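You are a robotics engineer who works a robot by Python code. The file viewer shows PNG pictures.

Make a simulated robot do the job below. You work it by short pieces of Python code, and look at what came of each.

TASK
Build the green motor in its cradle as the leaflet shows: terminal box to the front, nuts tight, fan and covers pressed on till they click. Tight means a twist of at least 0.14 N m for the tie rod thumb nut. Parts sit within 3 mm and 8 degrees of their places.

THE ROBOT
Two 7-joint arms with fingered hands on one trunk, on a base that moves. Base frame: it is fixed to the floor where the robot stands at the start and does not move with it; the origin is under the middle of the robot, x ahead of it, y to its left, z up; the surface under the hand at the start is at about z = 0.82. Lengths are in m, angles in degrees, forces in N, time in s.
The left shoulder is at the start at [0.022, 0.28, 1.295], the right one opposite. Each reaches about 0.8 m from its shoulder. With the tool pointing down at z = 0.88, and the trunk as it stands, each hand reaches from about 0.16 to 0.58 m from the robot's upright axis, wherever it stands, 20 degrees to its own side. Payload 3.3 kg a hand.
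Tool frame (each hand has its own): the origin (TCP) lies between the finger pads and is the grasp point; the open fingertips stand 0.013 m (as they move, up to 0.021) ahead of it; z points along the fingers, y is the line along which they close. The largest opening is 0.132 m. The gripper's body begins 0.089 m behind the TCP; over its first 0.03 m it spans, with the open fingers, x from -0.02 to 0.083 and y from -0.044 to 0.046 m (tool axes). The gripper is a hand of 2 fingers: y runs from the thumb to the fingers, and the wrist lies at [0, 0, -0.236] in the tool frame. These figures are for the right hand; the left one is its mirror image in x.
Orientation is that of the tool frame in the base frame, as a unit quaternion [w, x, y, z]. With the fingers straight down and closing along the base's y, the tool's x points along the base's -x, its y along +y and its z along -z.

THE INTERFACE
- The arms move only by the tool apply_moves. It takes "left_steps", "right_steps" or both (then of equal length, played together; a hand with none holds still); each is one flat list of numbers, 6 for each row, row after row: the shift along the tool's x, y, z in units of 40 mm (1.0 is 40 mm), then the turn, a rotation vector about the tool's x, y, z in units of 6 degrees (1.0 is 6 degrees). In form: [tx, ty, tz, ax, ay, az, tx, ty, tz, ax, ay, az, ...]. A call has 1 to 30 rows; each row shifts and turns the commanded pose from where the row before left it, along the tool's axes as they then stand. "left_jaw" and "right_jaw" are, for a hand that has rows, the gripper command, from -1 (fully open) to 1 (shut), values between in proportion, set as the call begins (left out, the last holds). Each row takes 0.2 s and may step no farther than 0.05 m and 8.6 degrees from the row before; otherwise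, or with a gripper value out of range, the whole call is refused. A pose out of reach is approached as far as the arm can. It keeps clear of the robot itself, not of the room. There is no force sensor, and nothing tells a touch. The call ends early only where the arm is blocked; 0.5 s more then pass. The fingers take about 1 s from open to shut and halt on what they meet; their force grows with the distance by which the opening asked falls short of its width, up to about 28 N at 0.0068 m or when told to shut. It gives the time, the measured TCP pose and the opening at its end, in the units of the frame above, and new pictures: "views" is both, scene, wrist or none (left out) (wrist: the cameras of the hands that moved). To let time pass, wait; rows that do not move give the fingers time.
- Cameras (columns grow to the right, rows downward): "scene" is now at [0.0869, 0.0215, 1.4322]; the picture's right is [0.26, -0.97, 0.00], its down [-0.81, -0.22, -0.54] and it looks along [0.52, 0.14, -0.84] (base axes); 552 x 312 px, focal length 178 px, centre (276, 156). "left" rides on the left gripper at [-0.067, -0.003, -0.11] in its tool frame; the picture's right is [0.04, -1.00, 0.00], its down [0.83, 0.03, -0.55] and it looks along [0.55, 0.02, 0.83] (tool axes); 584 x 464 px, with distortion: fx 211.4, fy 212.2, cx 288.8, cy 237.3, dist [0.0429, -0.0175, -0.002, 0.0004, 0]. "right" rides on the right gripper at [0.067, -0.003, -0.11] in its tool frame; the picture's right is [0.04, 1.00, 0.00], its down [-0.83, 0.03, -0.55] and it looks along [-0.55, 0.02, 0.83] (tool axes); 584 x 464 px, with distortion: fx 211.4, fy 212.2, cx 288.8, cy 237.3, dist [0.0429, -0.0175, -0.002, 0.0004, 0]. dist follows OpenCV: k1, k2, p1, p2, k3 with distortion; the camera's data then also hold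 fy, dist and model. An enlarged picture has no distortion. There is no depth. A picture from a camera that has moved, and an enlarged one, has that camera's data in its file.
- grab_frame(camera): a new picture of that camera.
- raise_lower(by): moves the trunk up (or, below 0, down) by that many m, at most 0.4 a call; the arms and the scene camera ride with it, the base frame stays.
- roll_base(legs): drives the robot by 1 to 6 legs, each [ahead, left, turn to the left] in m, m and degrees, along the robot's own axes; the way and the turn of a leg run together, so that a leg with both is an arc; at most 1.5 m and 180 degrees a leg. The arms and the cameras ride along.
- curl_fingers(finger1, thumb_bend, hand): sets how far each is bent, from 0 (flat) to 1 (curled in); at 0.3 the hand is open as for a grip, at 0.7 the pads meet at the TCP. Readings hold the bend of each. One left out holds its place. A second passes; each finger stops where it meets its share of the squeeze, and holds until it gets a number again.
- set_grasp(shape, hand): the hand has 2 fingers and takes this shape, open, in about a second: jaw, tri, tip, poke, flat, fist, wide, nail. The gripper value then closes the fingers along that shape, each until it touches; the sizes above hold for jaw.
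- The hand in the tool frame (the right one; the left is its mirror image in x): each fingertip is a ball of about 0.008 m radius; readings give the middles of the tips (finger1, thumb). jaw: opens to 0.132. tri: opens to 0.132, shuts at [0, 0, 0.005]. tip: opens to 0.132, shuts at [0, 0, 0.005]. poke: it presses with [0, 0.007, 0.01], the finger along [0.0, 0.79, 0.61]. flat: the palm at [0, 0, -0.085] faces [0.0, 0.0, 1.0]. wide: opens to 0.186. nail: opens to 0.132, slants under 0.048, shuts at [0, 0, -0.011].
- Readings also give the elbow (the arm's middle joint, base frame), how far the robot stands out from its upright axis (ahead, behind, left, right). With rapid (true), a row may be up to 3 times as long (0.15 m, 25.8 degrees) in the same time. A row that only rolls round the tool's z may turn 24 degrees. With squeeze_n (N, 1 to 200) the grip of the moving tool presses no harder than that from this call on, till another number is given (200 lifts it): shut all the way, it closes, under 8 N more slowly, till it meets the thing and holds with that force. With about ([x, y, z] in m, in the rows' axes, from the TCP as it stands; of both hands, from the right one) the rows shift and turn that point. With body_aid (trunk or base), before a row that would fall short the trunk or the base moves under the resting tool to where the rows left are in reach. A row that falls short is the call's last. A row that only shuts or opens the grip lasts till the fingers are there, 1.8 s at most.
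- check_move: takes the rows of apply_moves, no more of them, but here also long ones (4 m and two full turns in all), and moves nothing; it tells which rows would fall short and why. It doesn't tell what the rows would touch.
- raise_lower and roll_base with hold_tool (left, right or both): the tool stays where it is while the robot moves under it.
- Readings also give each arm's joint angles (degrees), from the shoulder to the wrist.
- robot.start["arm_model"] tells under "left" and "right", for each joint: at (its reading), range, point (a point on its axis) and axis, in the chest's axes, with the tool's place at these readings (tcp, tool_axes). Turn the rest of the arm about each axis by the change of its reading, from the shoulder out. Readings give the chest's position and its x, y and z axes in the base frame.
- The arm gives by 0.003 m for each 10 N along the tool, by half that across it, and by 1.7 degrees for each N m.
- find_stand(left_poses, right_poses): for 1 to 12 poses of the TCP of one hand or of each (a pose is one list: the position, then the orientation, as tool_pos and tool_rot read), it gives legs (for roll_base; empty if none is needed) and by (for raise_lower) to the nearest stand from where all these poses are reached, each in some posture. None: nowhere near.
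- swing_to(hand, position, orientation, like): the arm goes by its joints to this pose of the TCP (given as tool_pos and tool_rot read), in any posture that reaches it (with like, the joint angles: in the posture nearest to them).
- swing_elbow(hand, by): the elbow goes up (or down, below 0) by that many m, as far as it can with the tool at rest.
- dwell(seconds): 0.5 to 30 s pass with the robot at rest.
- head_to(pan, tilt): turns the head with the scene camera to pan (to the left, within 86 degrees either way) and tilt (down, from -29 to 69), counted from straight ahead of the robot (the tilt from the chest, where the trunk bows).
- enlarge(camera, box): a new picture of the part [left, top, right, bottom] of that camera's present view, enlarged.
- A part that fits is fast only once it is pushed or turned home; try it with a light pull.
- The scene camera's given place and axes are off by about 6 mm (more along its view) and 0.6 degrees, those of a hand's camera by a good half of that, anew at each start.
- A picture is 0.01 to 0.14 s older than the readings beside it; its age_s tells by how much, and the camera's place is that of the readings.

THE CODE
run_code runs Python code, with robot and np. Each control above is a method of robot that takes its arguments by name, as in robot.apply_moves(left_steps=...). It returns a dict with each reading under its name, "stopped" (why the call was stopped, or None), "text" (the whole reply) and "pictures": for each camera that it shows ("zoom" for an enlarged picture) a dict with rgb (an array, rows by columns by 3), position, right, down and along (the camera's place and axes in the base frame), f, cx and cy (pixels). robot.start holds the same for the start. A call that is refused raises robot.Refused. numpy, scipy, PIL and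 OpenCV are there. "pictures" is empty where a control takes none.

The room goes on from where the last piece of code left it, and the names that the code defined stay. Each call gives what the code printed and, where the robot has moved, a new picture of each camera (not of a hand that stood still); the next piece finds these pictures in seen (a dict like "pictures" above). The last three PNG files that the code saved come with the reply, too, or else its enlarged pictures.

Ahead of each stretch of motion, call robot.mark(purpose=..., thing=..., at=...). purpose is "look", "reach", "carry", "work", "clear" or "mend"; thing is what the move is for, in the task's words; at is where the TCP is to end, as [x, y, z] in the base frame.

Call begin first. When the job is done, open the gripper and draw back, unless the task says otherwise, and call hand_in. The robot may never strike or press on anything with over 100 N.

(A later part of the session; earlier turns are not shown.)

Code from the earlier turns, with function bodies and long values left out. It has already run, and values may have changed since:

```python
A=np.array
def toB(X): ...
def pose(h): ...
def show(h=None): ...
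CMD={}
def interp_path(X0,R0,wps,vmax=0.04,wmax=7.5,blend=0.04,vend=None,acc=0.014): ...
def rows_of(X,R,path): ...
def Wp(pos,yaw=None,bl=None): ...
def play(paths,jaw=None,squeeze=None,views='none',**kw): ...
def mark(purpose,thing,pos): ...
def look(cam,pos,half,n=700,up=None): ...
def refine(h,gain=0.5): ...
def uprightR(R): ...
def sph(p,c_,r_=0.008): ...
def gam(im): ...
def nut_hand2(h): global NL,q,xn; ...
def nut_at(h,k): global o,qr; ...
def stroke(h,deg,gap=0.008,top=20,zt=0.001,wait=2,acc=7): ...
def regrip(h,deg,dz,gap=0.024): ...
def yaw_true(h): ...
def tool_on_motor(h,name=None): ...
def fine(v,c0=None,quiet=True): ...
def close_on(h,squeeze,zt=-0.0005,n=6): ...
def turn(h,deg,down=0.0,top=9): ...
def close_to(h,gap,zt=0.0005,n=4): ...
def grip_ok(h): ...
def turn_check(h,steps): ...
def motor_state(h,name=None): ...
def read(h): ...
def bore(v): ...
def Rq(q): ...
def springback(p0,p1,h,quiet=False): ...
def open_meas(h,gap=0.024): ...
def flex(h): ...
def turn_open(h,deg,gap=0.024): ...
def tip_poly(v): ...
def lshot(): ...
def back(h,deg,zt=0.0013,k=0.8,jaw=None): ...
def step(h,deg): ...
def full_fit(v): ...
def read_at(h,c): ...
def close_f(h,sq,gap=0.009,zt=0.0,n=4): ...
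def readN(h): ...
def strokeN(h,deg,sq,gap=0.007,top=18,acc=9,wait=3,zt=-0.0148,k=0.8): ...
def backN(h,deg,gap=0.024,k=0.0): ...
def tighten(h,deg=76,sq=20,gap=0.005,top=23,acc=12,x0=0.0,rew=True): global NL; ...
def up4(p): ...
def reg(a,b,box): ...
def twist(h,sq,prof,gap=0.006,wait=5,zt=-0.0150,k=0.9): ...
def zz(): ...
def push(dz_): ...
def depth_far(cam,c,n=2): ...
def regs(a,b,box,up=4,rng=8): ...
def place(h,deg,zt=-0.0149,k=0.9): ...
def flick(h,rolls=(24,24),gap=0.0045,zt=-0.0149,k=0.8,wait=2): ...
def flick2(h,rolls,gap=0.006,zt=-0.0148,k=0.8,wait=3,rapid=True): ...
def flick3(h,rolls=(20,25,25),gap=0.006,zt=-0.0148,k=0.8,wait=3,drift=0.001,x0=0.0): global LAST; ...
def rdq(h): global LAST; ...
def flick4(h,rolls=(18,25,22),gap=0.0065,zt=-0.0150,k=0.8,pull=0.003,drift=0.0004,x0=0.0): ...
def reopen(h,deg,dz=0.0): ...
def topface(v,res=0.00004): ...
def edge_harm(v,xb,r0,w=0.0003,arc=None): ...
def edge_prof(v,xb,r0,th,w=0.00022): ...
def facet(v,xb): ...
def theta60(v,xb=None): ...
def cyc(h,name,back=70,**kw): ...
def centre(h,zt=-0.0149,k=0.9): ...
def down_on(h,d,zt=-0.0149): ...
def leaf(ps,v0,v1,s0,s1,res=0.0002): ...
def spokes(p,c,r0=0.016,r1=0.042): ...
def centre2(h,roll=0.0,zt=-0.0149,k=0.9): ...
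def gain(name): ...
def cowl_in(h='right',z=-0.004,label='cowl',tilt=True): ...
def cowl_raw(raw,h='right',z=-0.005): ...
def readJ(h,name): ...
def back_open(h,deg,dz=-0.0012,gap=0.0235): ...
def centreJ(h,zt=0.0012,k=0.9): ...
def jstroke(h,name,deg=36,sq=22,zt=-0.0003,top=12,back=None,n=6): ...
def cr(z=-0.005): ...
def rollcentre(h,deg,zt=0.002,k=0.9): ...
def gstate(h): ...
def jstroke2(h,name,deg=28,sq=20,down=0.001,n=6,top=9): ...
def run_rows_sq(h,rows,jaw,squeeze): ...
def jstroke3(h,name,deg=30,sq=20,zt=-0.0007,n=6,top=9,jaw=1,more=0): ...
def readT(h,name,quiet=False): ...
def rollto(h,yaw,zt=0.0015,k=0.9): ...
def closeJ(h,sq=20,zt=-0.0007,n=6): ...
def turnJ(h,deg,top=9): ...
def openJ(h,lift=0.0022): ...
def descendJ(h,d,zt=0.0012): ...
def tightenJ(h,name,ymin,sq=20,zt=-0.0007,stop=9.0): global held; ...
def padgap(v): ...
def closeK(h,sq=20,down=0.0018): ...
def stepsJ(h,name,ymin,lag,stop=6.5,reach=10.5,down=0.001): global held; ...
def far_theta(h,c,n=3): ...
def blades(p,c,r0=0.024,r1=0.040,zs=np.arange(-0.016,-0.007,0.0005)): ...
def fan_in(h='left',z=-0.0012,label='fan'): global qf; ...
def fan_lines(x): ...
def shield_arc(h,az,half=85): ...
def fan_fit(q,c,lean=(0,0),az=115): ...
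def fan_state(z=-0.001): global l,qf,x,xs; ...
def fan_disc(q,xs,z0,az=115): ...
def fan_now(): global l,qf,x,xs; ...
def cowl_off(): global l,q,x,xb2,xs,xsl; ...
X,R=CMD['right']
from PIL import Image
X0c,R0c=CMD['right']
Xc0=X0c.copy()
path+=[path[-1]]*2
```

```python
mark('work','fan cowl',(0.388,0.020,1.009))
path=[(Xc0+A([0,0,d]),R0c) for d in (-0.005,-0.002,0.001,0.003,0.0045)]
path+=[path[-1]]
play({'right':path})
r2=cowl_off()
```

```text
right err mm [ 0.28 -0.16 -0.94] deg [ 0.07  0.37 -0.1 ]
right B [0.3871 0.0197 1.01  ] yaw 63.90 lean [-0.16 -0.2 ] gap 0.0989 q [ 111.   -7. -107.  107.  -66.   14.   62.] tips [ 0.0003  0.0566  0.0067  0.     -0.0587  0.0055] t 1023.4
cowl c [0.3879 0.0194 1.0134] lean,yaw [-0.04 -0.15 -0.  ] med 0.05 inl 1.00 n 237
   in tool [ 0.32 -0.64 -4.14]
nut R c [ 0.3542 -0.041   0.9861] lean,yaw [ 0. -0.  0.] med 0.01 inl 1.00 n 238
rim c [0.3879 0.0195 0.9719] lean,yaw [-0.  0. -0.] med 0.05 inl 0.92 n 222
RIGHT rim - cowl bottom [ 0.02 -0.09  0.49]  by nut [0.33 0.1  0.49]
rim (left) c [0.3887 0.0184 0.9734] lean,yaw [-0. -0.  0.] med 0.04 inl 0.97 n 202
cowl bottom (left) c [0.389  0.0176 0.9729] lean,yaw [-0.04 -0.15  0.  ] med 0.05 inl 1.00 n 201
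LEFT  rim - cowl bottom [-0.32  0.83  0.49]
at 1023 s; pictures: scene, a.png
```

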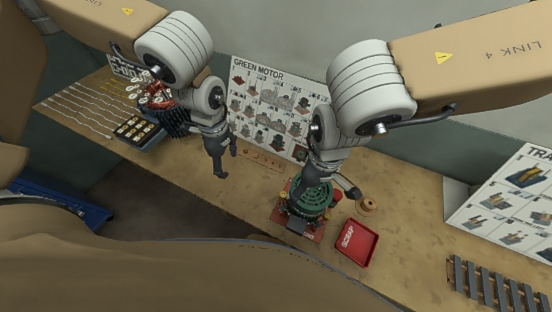

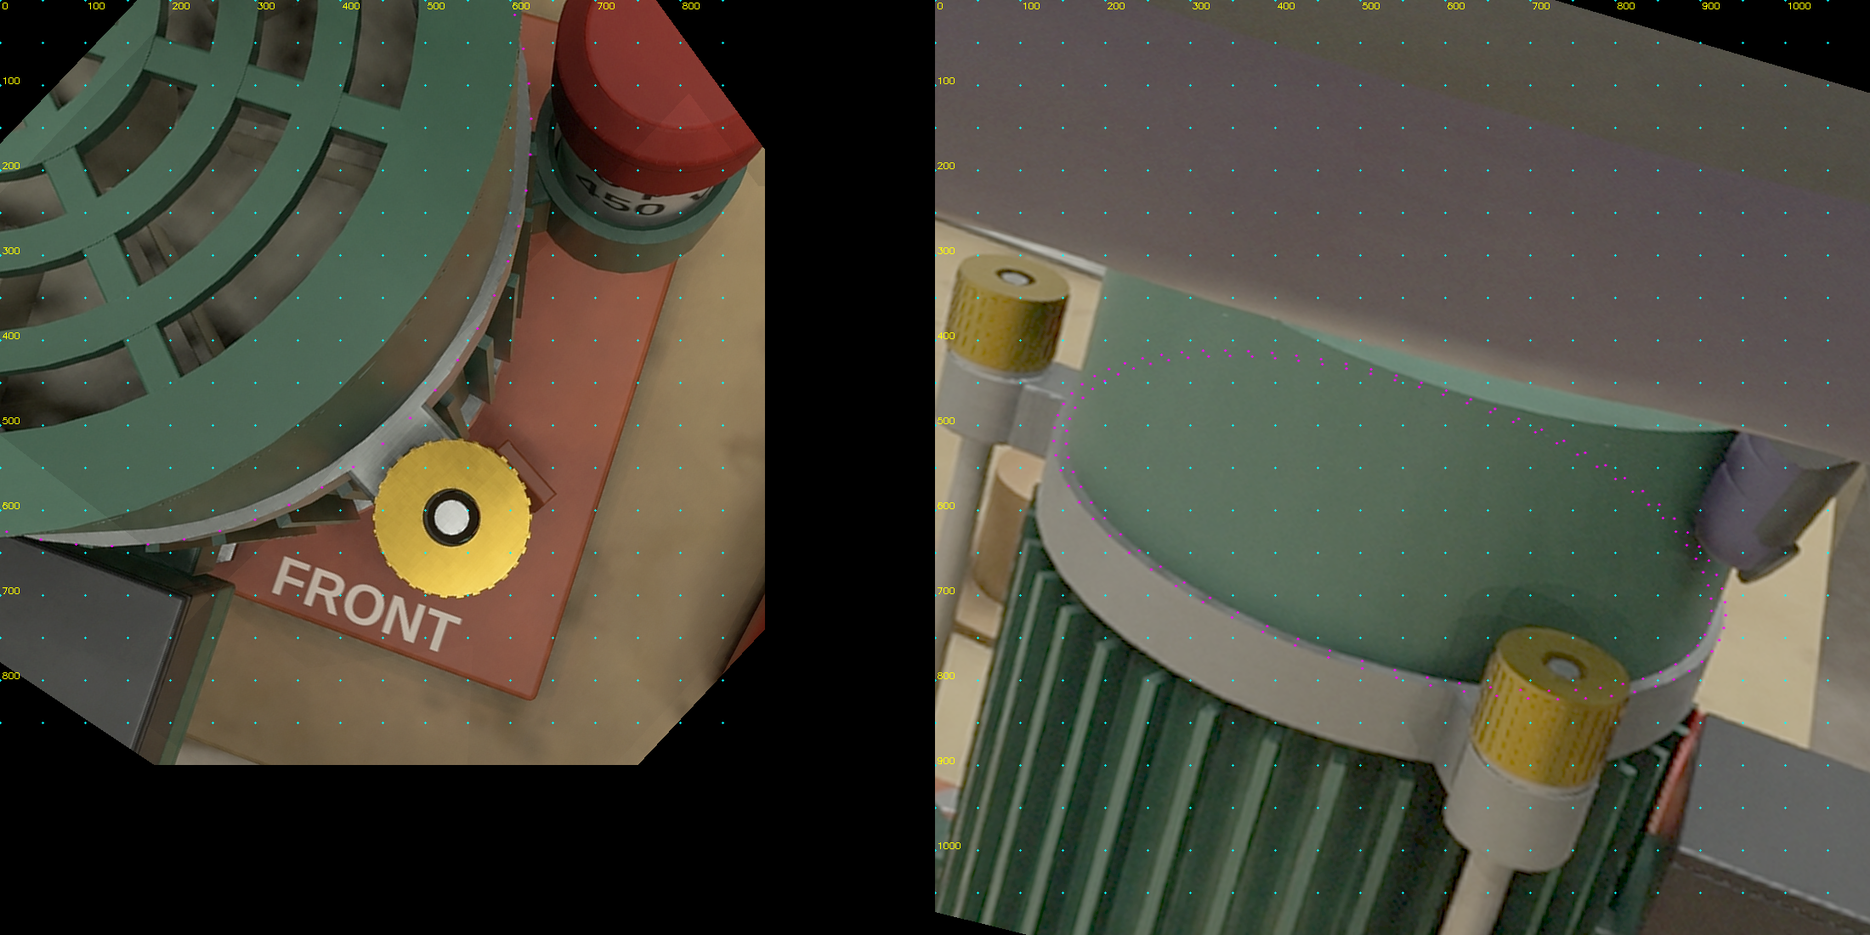

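```python
play({'right':[(Xc0+A([0,0,0.0057]),R0c)]})
r3=cowl_off()
```

```text
right err mm [ 0.25 -0.26 -1.84] deg [ 0.07  0.37 -0.1 ]
right B [0.3871 0.0196 1.0103] yaw 63.90 lean [-0.16 -0.2 ] gap 0.0989 q [ 111.   -7. -107.  108.  -66.   14.   62.] tips [ 0.0003  0.0566  0.0067  0.     -0.0587  0.0055] t 1023.9
cowl c [0.3878 0.0195 1.0134] lean,yaw [-0.03 -0.12 -0.  ] med 0.05 inl 1.00 n 235
   in tool [ 0.26 -0.64 -3.89]
nut R c [ 0.3542 -0.041   0.9861] lean,yaw [ 0. -0. -0.] med 0.02 inl 1.00 n 239
rim c [0.3879 0.0195 0.9719] lean,yaw [0. 0. 0.] med 0.05 inl 0.91 n 220
RIGHT rim - cowl bottom [ 0.05 -0.08  0.46]  by nut [0.32 0.13 0.46]
rim (left) c [0.3887 0.0183 0.9733] lean,yaw [-0. -0.  0.] med 0.05 inl 0.97 n 204
cowl bottom (left) c [0.389  0.0174 0.9728] lean,yaw [-0.03 -0.12  0.  ] med 0.04 inl 0.99 n 205
LEFT  rim - cowl bottom [-0.3   0.87  0.46]
at 1024 s; pictures: scene, a.png
```

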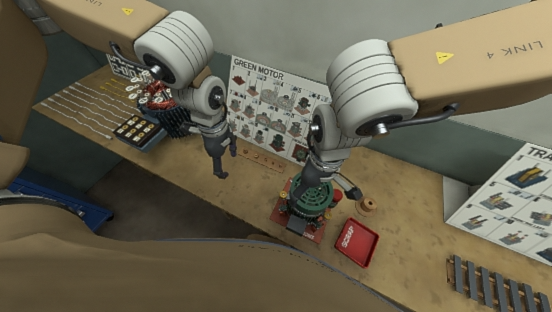

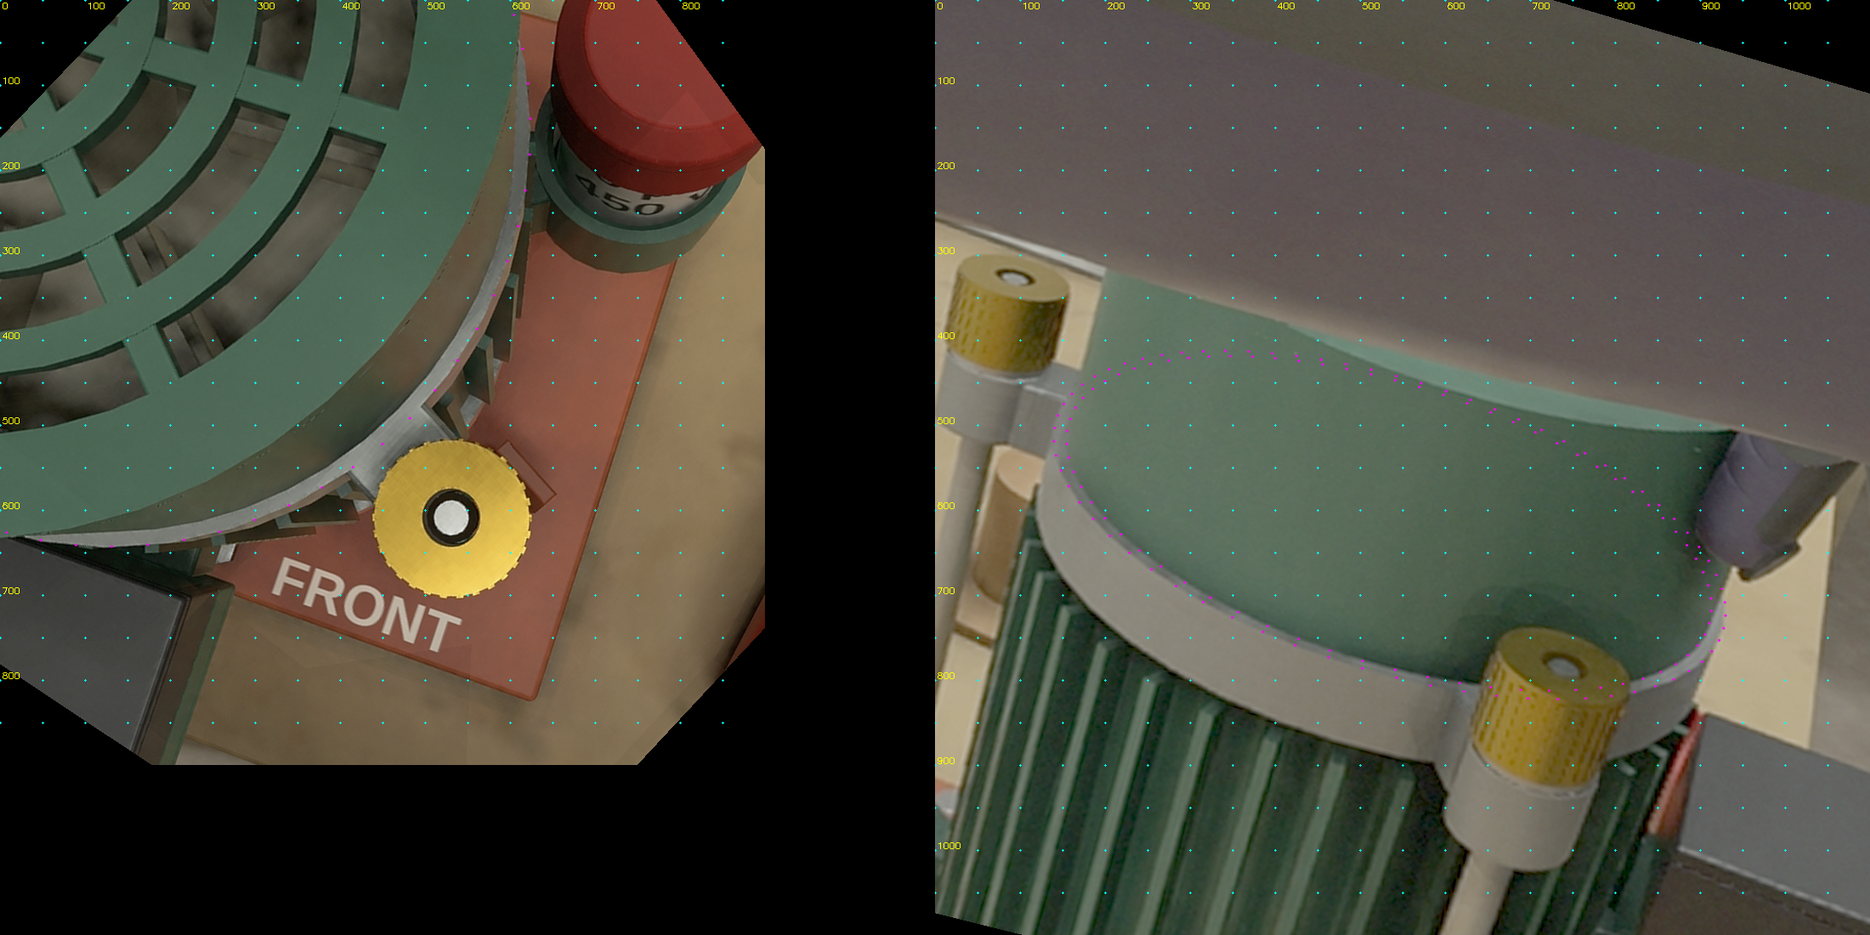

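```python
mark('clear','fan cowl',(0.375,-0.005,1.10))
Xn=Xc0+A([0,0,0.002])
play({'right':[(Xn,R0c)]})
play({'right':[(Xn,R0c)]*2},jaw={'right':-1})
print(toB(CMD['right'][0]))
wps=[Wp((0.387,0.020,1.05),R0c,0.015),Wp((0.375,-0.005,1.10),R0c)]
pr=interp_path(*CMD['right'],wps)
print(len(pr),[np.round(toB(p[0]),3) for p in pr])
show('right')
```

```text
right err mm [ 0.16 -0.23  1.26] deg [ 0.12  0.26 -0.1 ]
right B [0.387  0.0197 1.0097] yaw 63.90 lean [-0.06 -0.15] gap 0.099 q [ 111.   -7. -107.  108.  -66.   14.   62.] tips [ 0.0003  0.0566  0.0067  0.     -0.0587  0.0055] t 1024.4
right err mm [0.85 0.41 0.76] deg [ 0.12  0.26 -0.1 ]
right B [0.3877 0.0203 1.0092] yaw 63.90 lean [-0.06 -0.15] gap 0.1318 q [ 111.   -7. -107.  107.  -66.   14.   62.] tips [ 0.0001  0.0741  0.0061 -0.0003 -0.0752  0.0049] t 1025.7
[0.3868 0.0199 1.0084]
5 [array([0.387, 0.02 , 1.02 ]), array([0.387, 0.02 , 1.042]), array([0.382, 0.01 , 1.071]), array([ 0.377, -0.   ,  1.09 ]), array([ 0.375, -0.005,  1.1  ])]
right B [0.3877 0.0203 1.0092] yaw 63.90 lean [-0.06 -0.15] gap 0.1318 q [ 111.   -7. -107.  107.  -66.   14.   62.] tips [ 0.0001  0.0741  0.0061 -0.0003 -0.0752  0.0049] t 1025.7
at 1026 s; pictures: scene, right
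```

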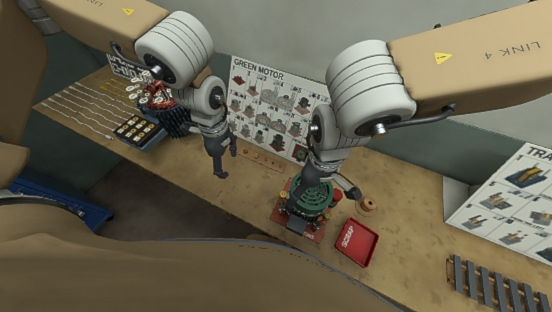

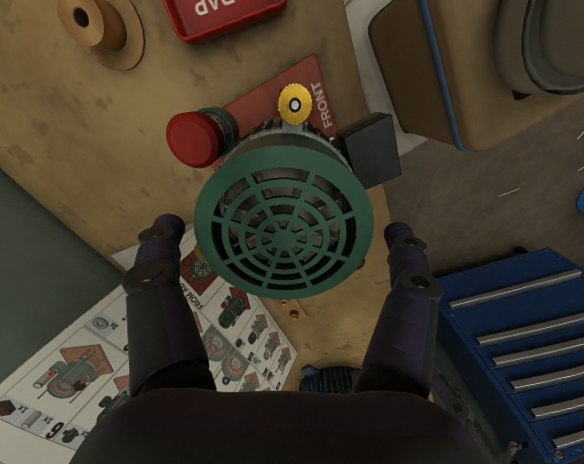

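```python
mark('clear','fan cowl',(0.352,-0.052,1.12))
wps=[Wp((0.387,0.020,1.06),R0c,0.02),Wp((0.352,-0.052,1.12),R0c)]
pr=interp_path(*CMD['right'],wps)
print([np.round(toB(p[0]),3) for p in pr])
c=robot.check_move(right_steps=[float(a) for a in rows_of(*CMD['right'],pr).ravel()])
print(c['text'][:400])
```

```text
[array([0.387, 0.02 , 1.021]), array([0.387, 0.019, 1.047]), array([0.379, 0.003, 1.075]), array([ 0.366, -0.024,  1.097]), array([ 0.357, -0.043,  1.112]), array([ 0.352, -0.052,  1.12 ])]
every row is in reach
right fingertips at the last pose, as now bent (base frame): [[0.282, 0.054, 1.114], [0.428, 0.026, 1.115]]
at 1026 s; pictures: scene
```

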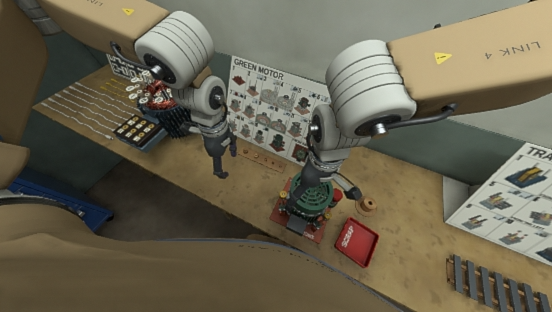

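```python
play({'right':pr,'left':[CMD['left']]},jaw={'left':-1})
a=look('right',(0.388,0.0187,0.98),0.125,1200)
Image.fromarray(gam(a['rgb'])).save('a.png')
b=look('left',(0.388,0.0187,0.91),0.14,1100)
Image.fromarray(gam(b['rgb'])).save('b.png')
```

```text
right err mm [ 0.63 -1.78 -0.5 ] deg [ 0.01  0.22 -0.1 ]
right B [ 0.3526 -0.0538  1.1195] yaw 63.90 lean [-0.01 -0.26] gap 0.1318 q [126.   9. -90. 129. -70.  30.  73.] tips [ 0.0001  0.0741  0.0061 -0.0003 -0.0752  0.0049] t 1028.1
left err mm [ 1.11 -0.43 -0.55] deg [-0.03  0.   -0.03]
left B [0.3624 0.2516 0.9986] yaw 105.35 lean [ 0.   -0.32] gap 0.13 q [ 110.   29. -112.  128.  -70.    6.   12.] tips [-0.0003  0.0739  0.0046  0.0008 -0.0738  0.0042] t 1028.1
at 1028 s; pictures: scene, right, left, a.png, b.png
```

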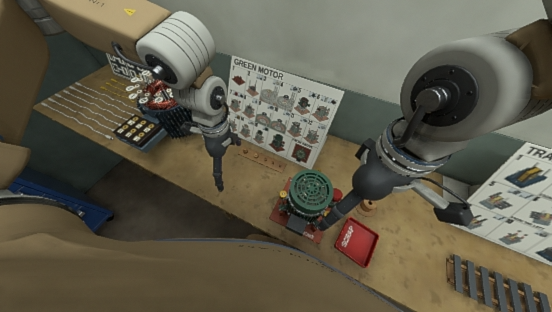

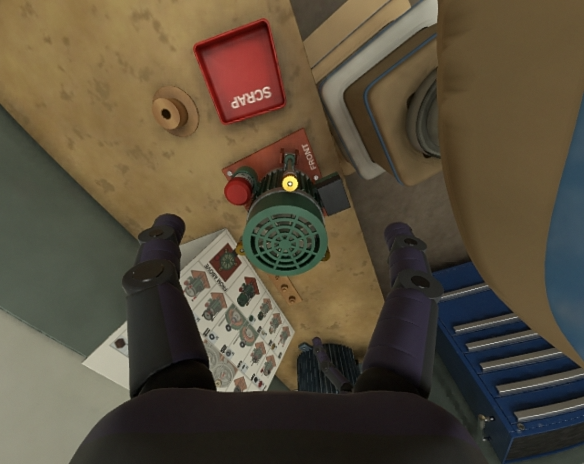

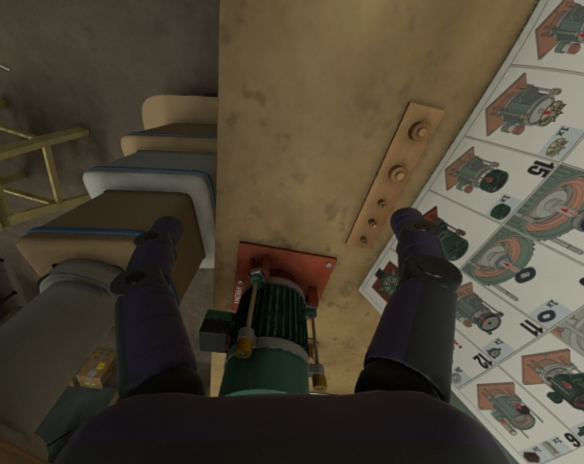

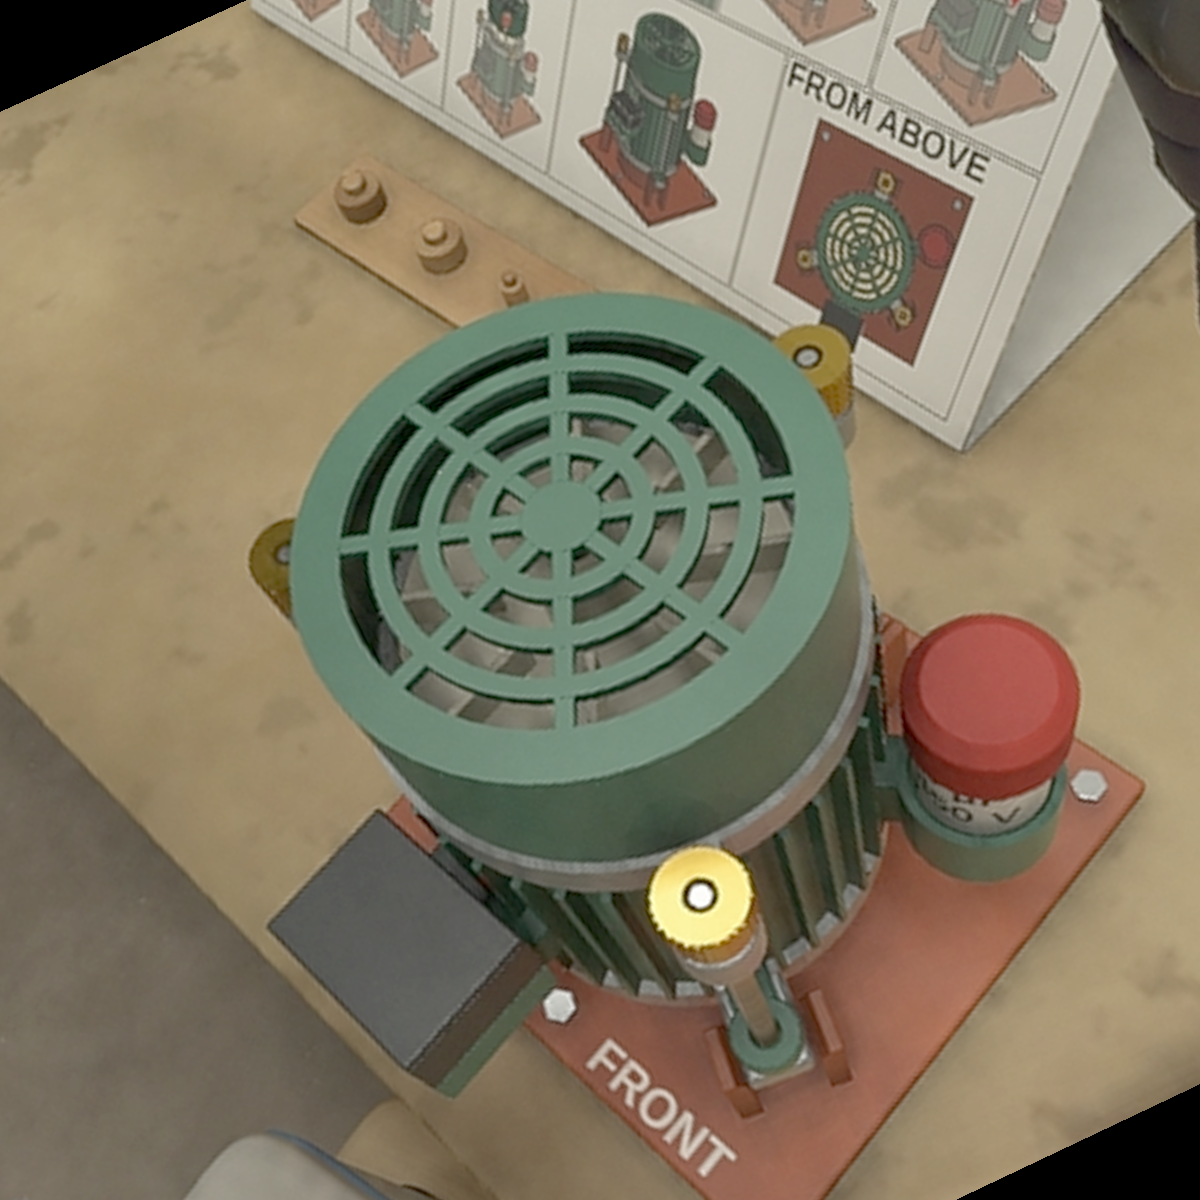

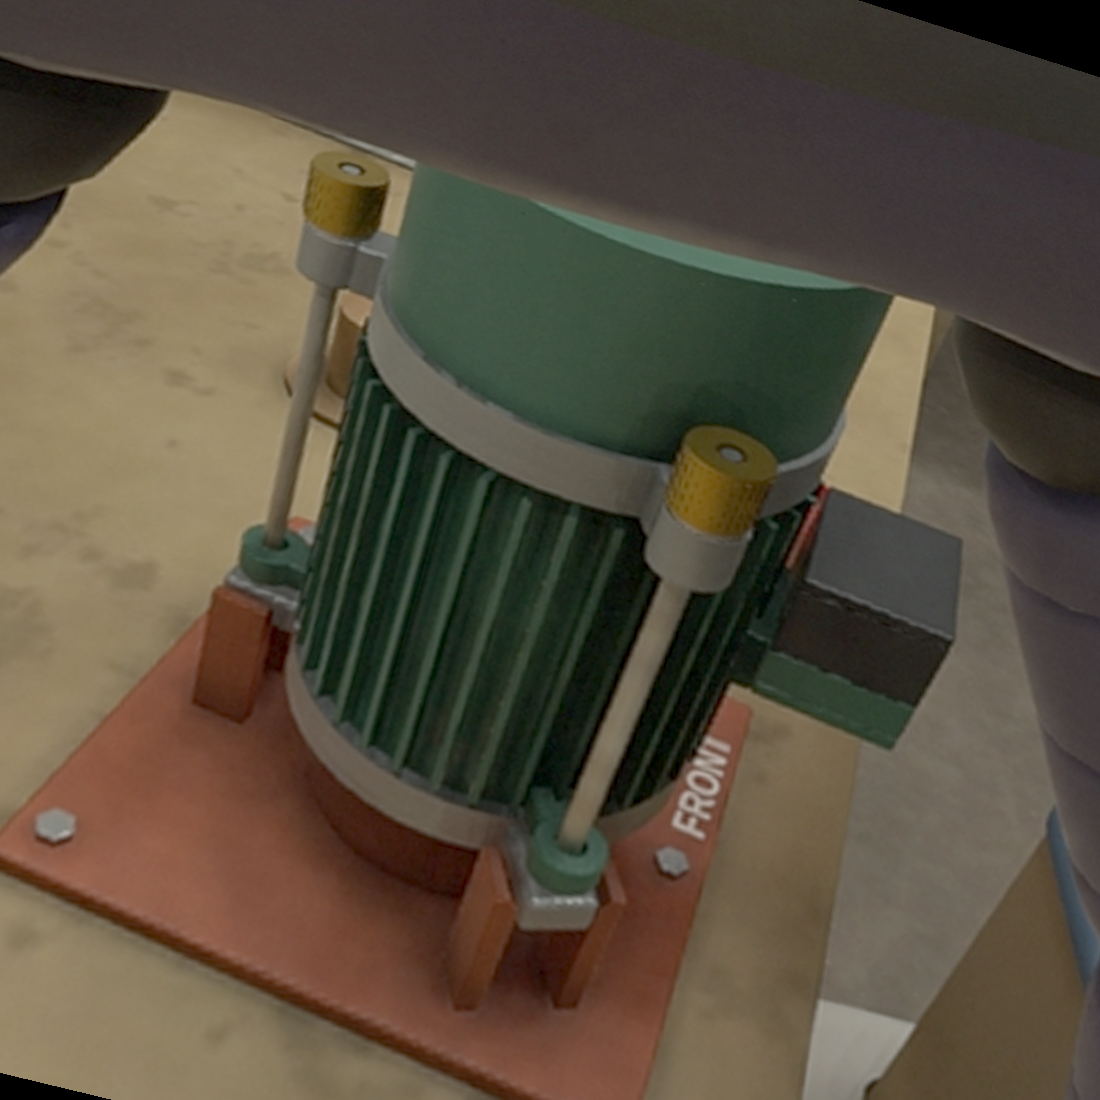

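```python
vs=[]
for h,c in (('right',(0.3542,-0.0415,0.986)),('left',(0.3545,0.0795,0.987)),('left',(0.459,0.0187,0.987))):
    try: vs.append(far_theta(h,c)['rgb'])
    except Exception as e: print('err',e)
Image.fromarray(np.hstack([gam(v) for v in vs])).save('c.png')
z=robot.enlarge(camera='scene',box=[215,50,350,175])['pictures']['zoom']['rgb']; Image.fromarray(z).resize((z.shape[1]*2,z.shape[0]*2),Image.LANCZOS).save('d.png')
z=robot.enlarge(camera='scene',box=[90,60,450,290])['pictures']['zoom']['rgb']; Image.fromarray(z).resize((z.shape[1]*2,z.shape[0]*2),Image.LANCZOS).save('e.png')
```

```text
[ 0.3542 -0.0417  0.9861] [ 0.37 37.48 -0.13  2.27] [ 0.37 37.48 -0.11  2.3 ] [ 0.37 37.47 -0.1   2.26]
[0.3537 0.0801 0.9866] [ 0.4  27.75  0.04  1.2 ] [ 0.4  27.7  -0.63  0.81] [ 0.41 27.85 -0.65  1.04]
[0.4598 0.0209 0.9864] [ 0.37 45.79  0.07  0.52] [ 0.37 45.86  0.25  0.38] [ 0.37 45.87 -0.2   0.28]
at 1028 s; pictures: c.png, d.png, e.png
```

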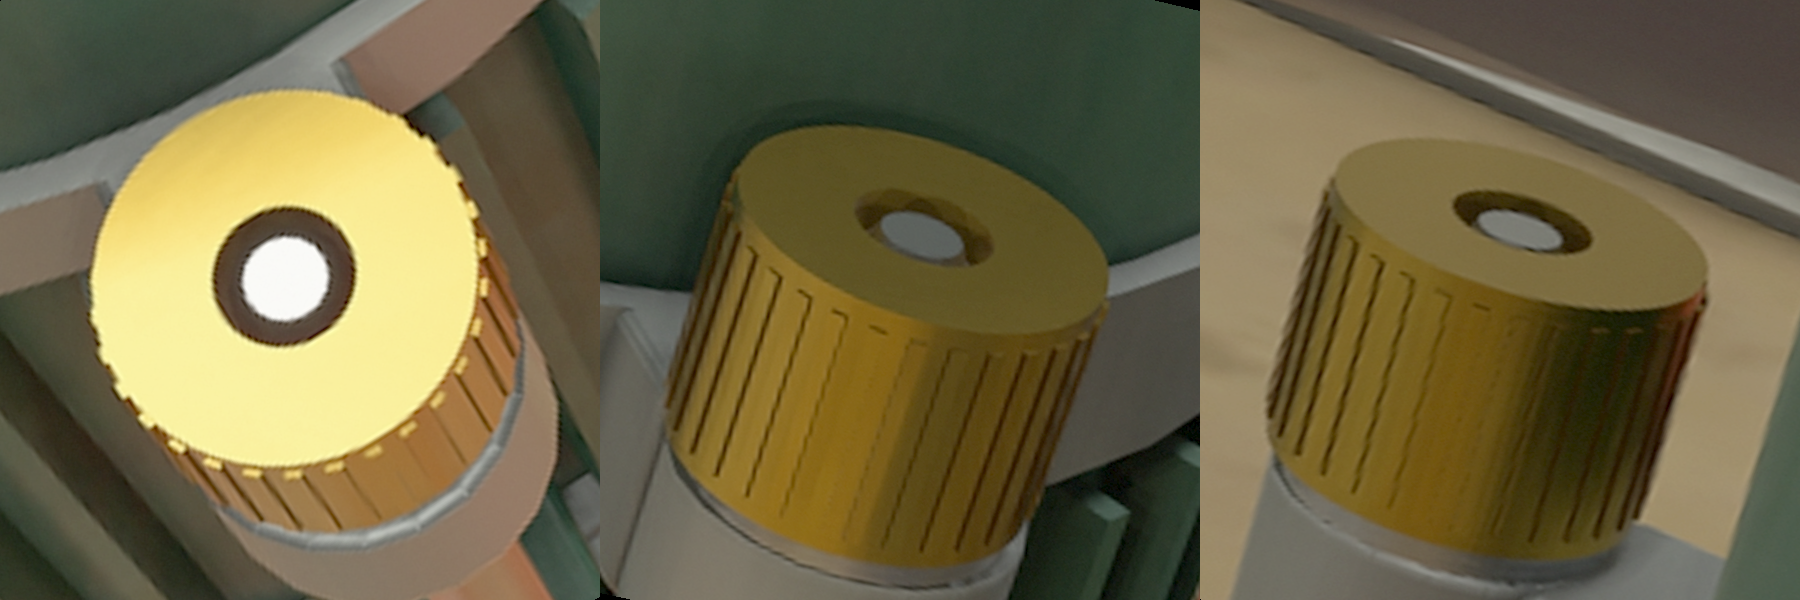

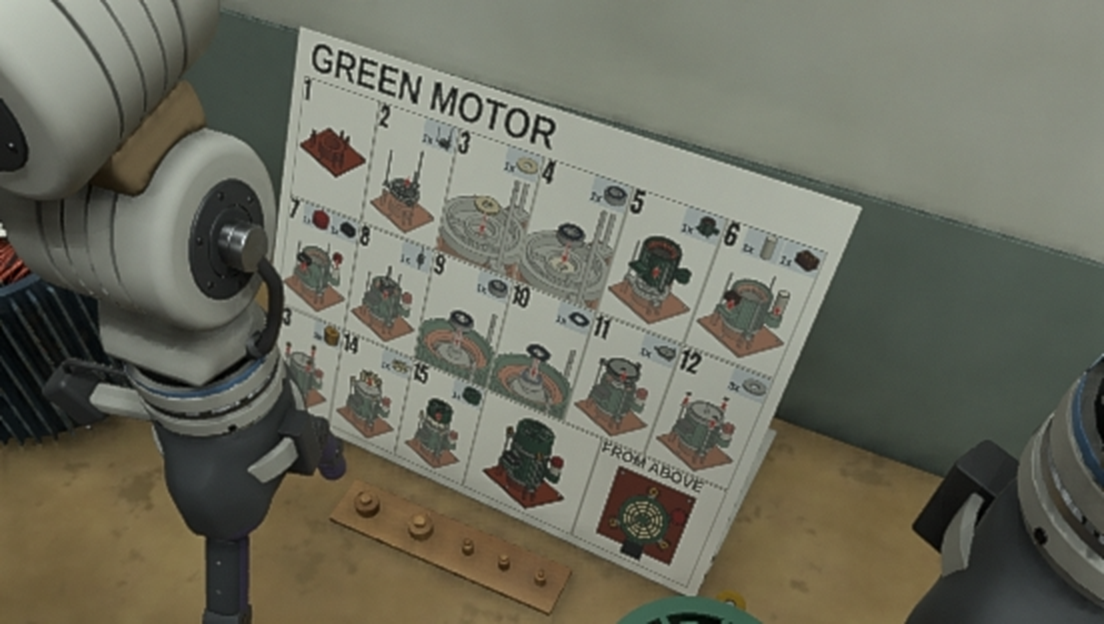

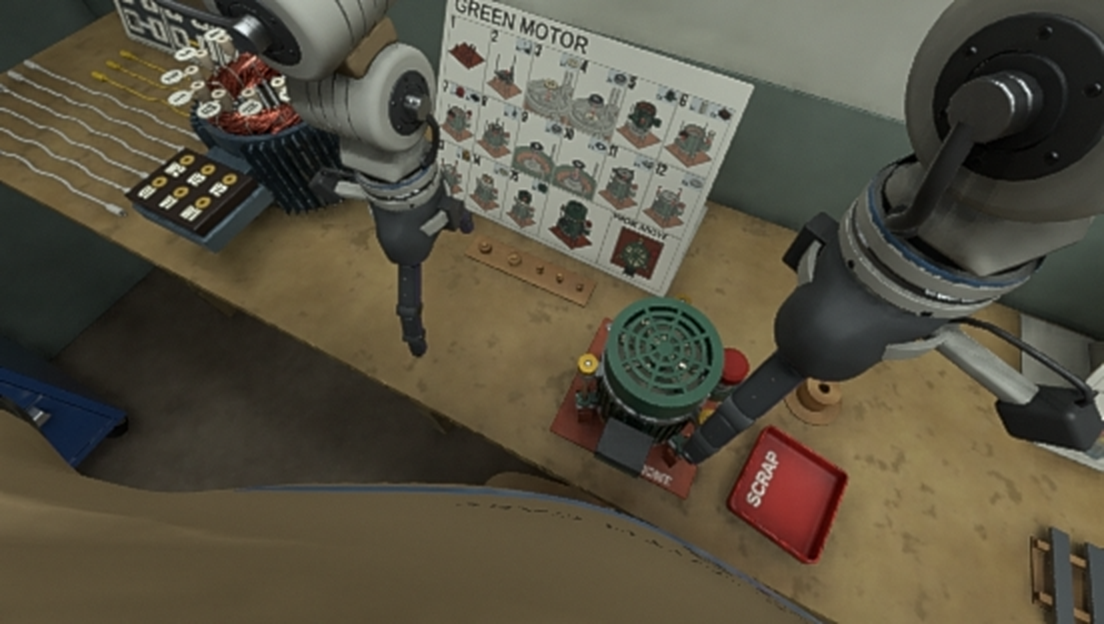

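Request:
hand_in()

```text
Handed in.
```

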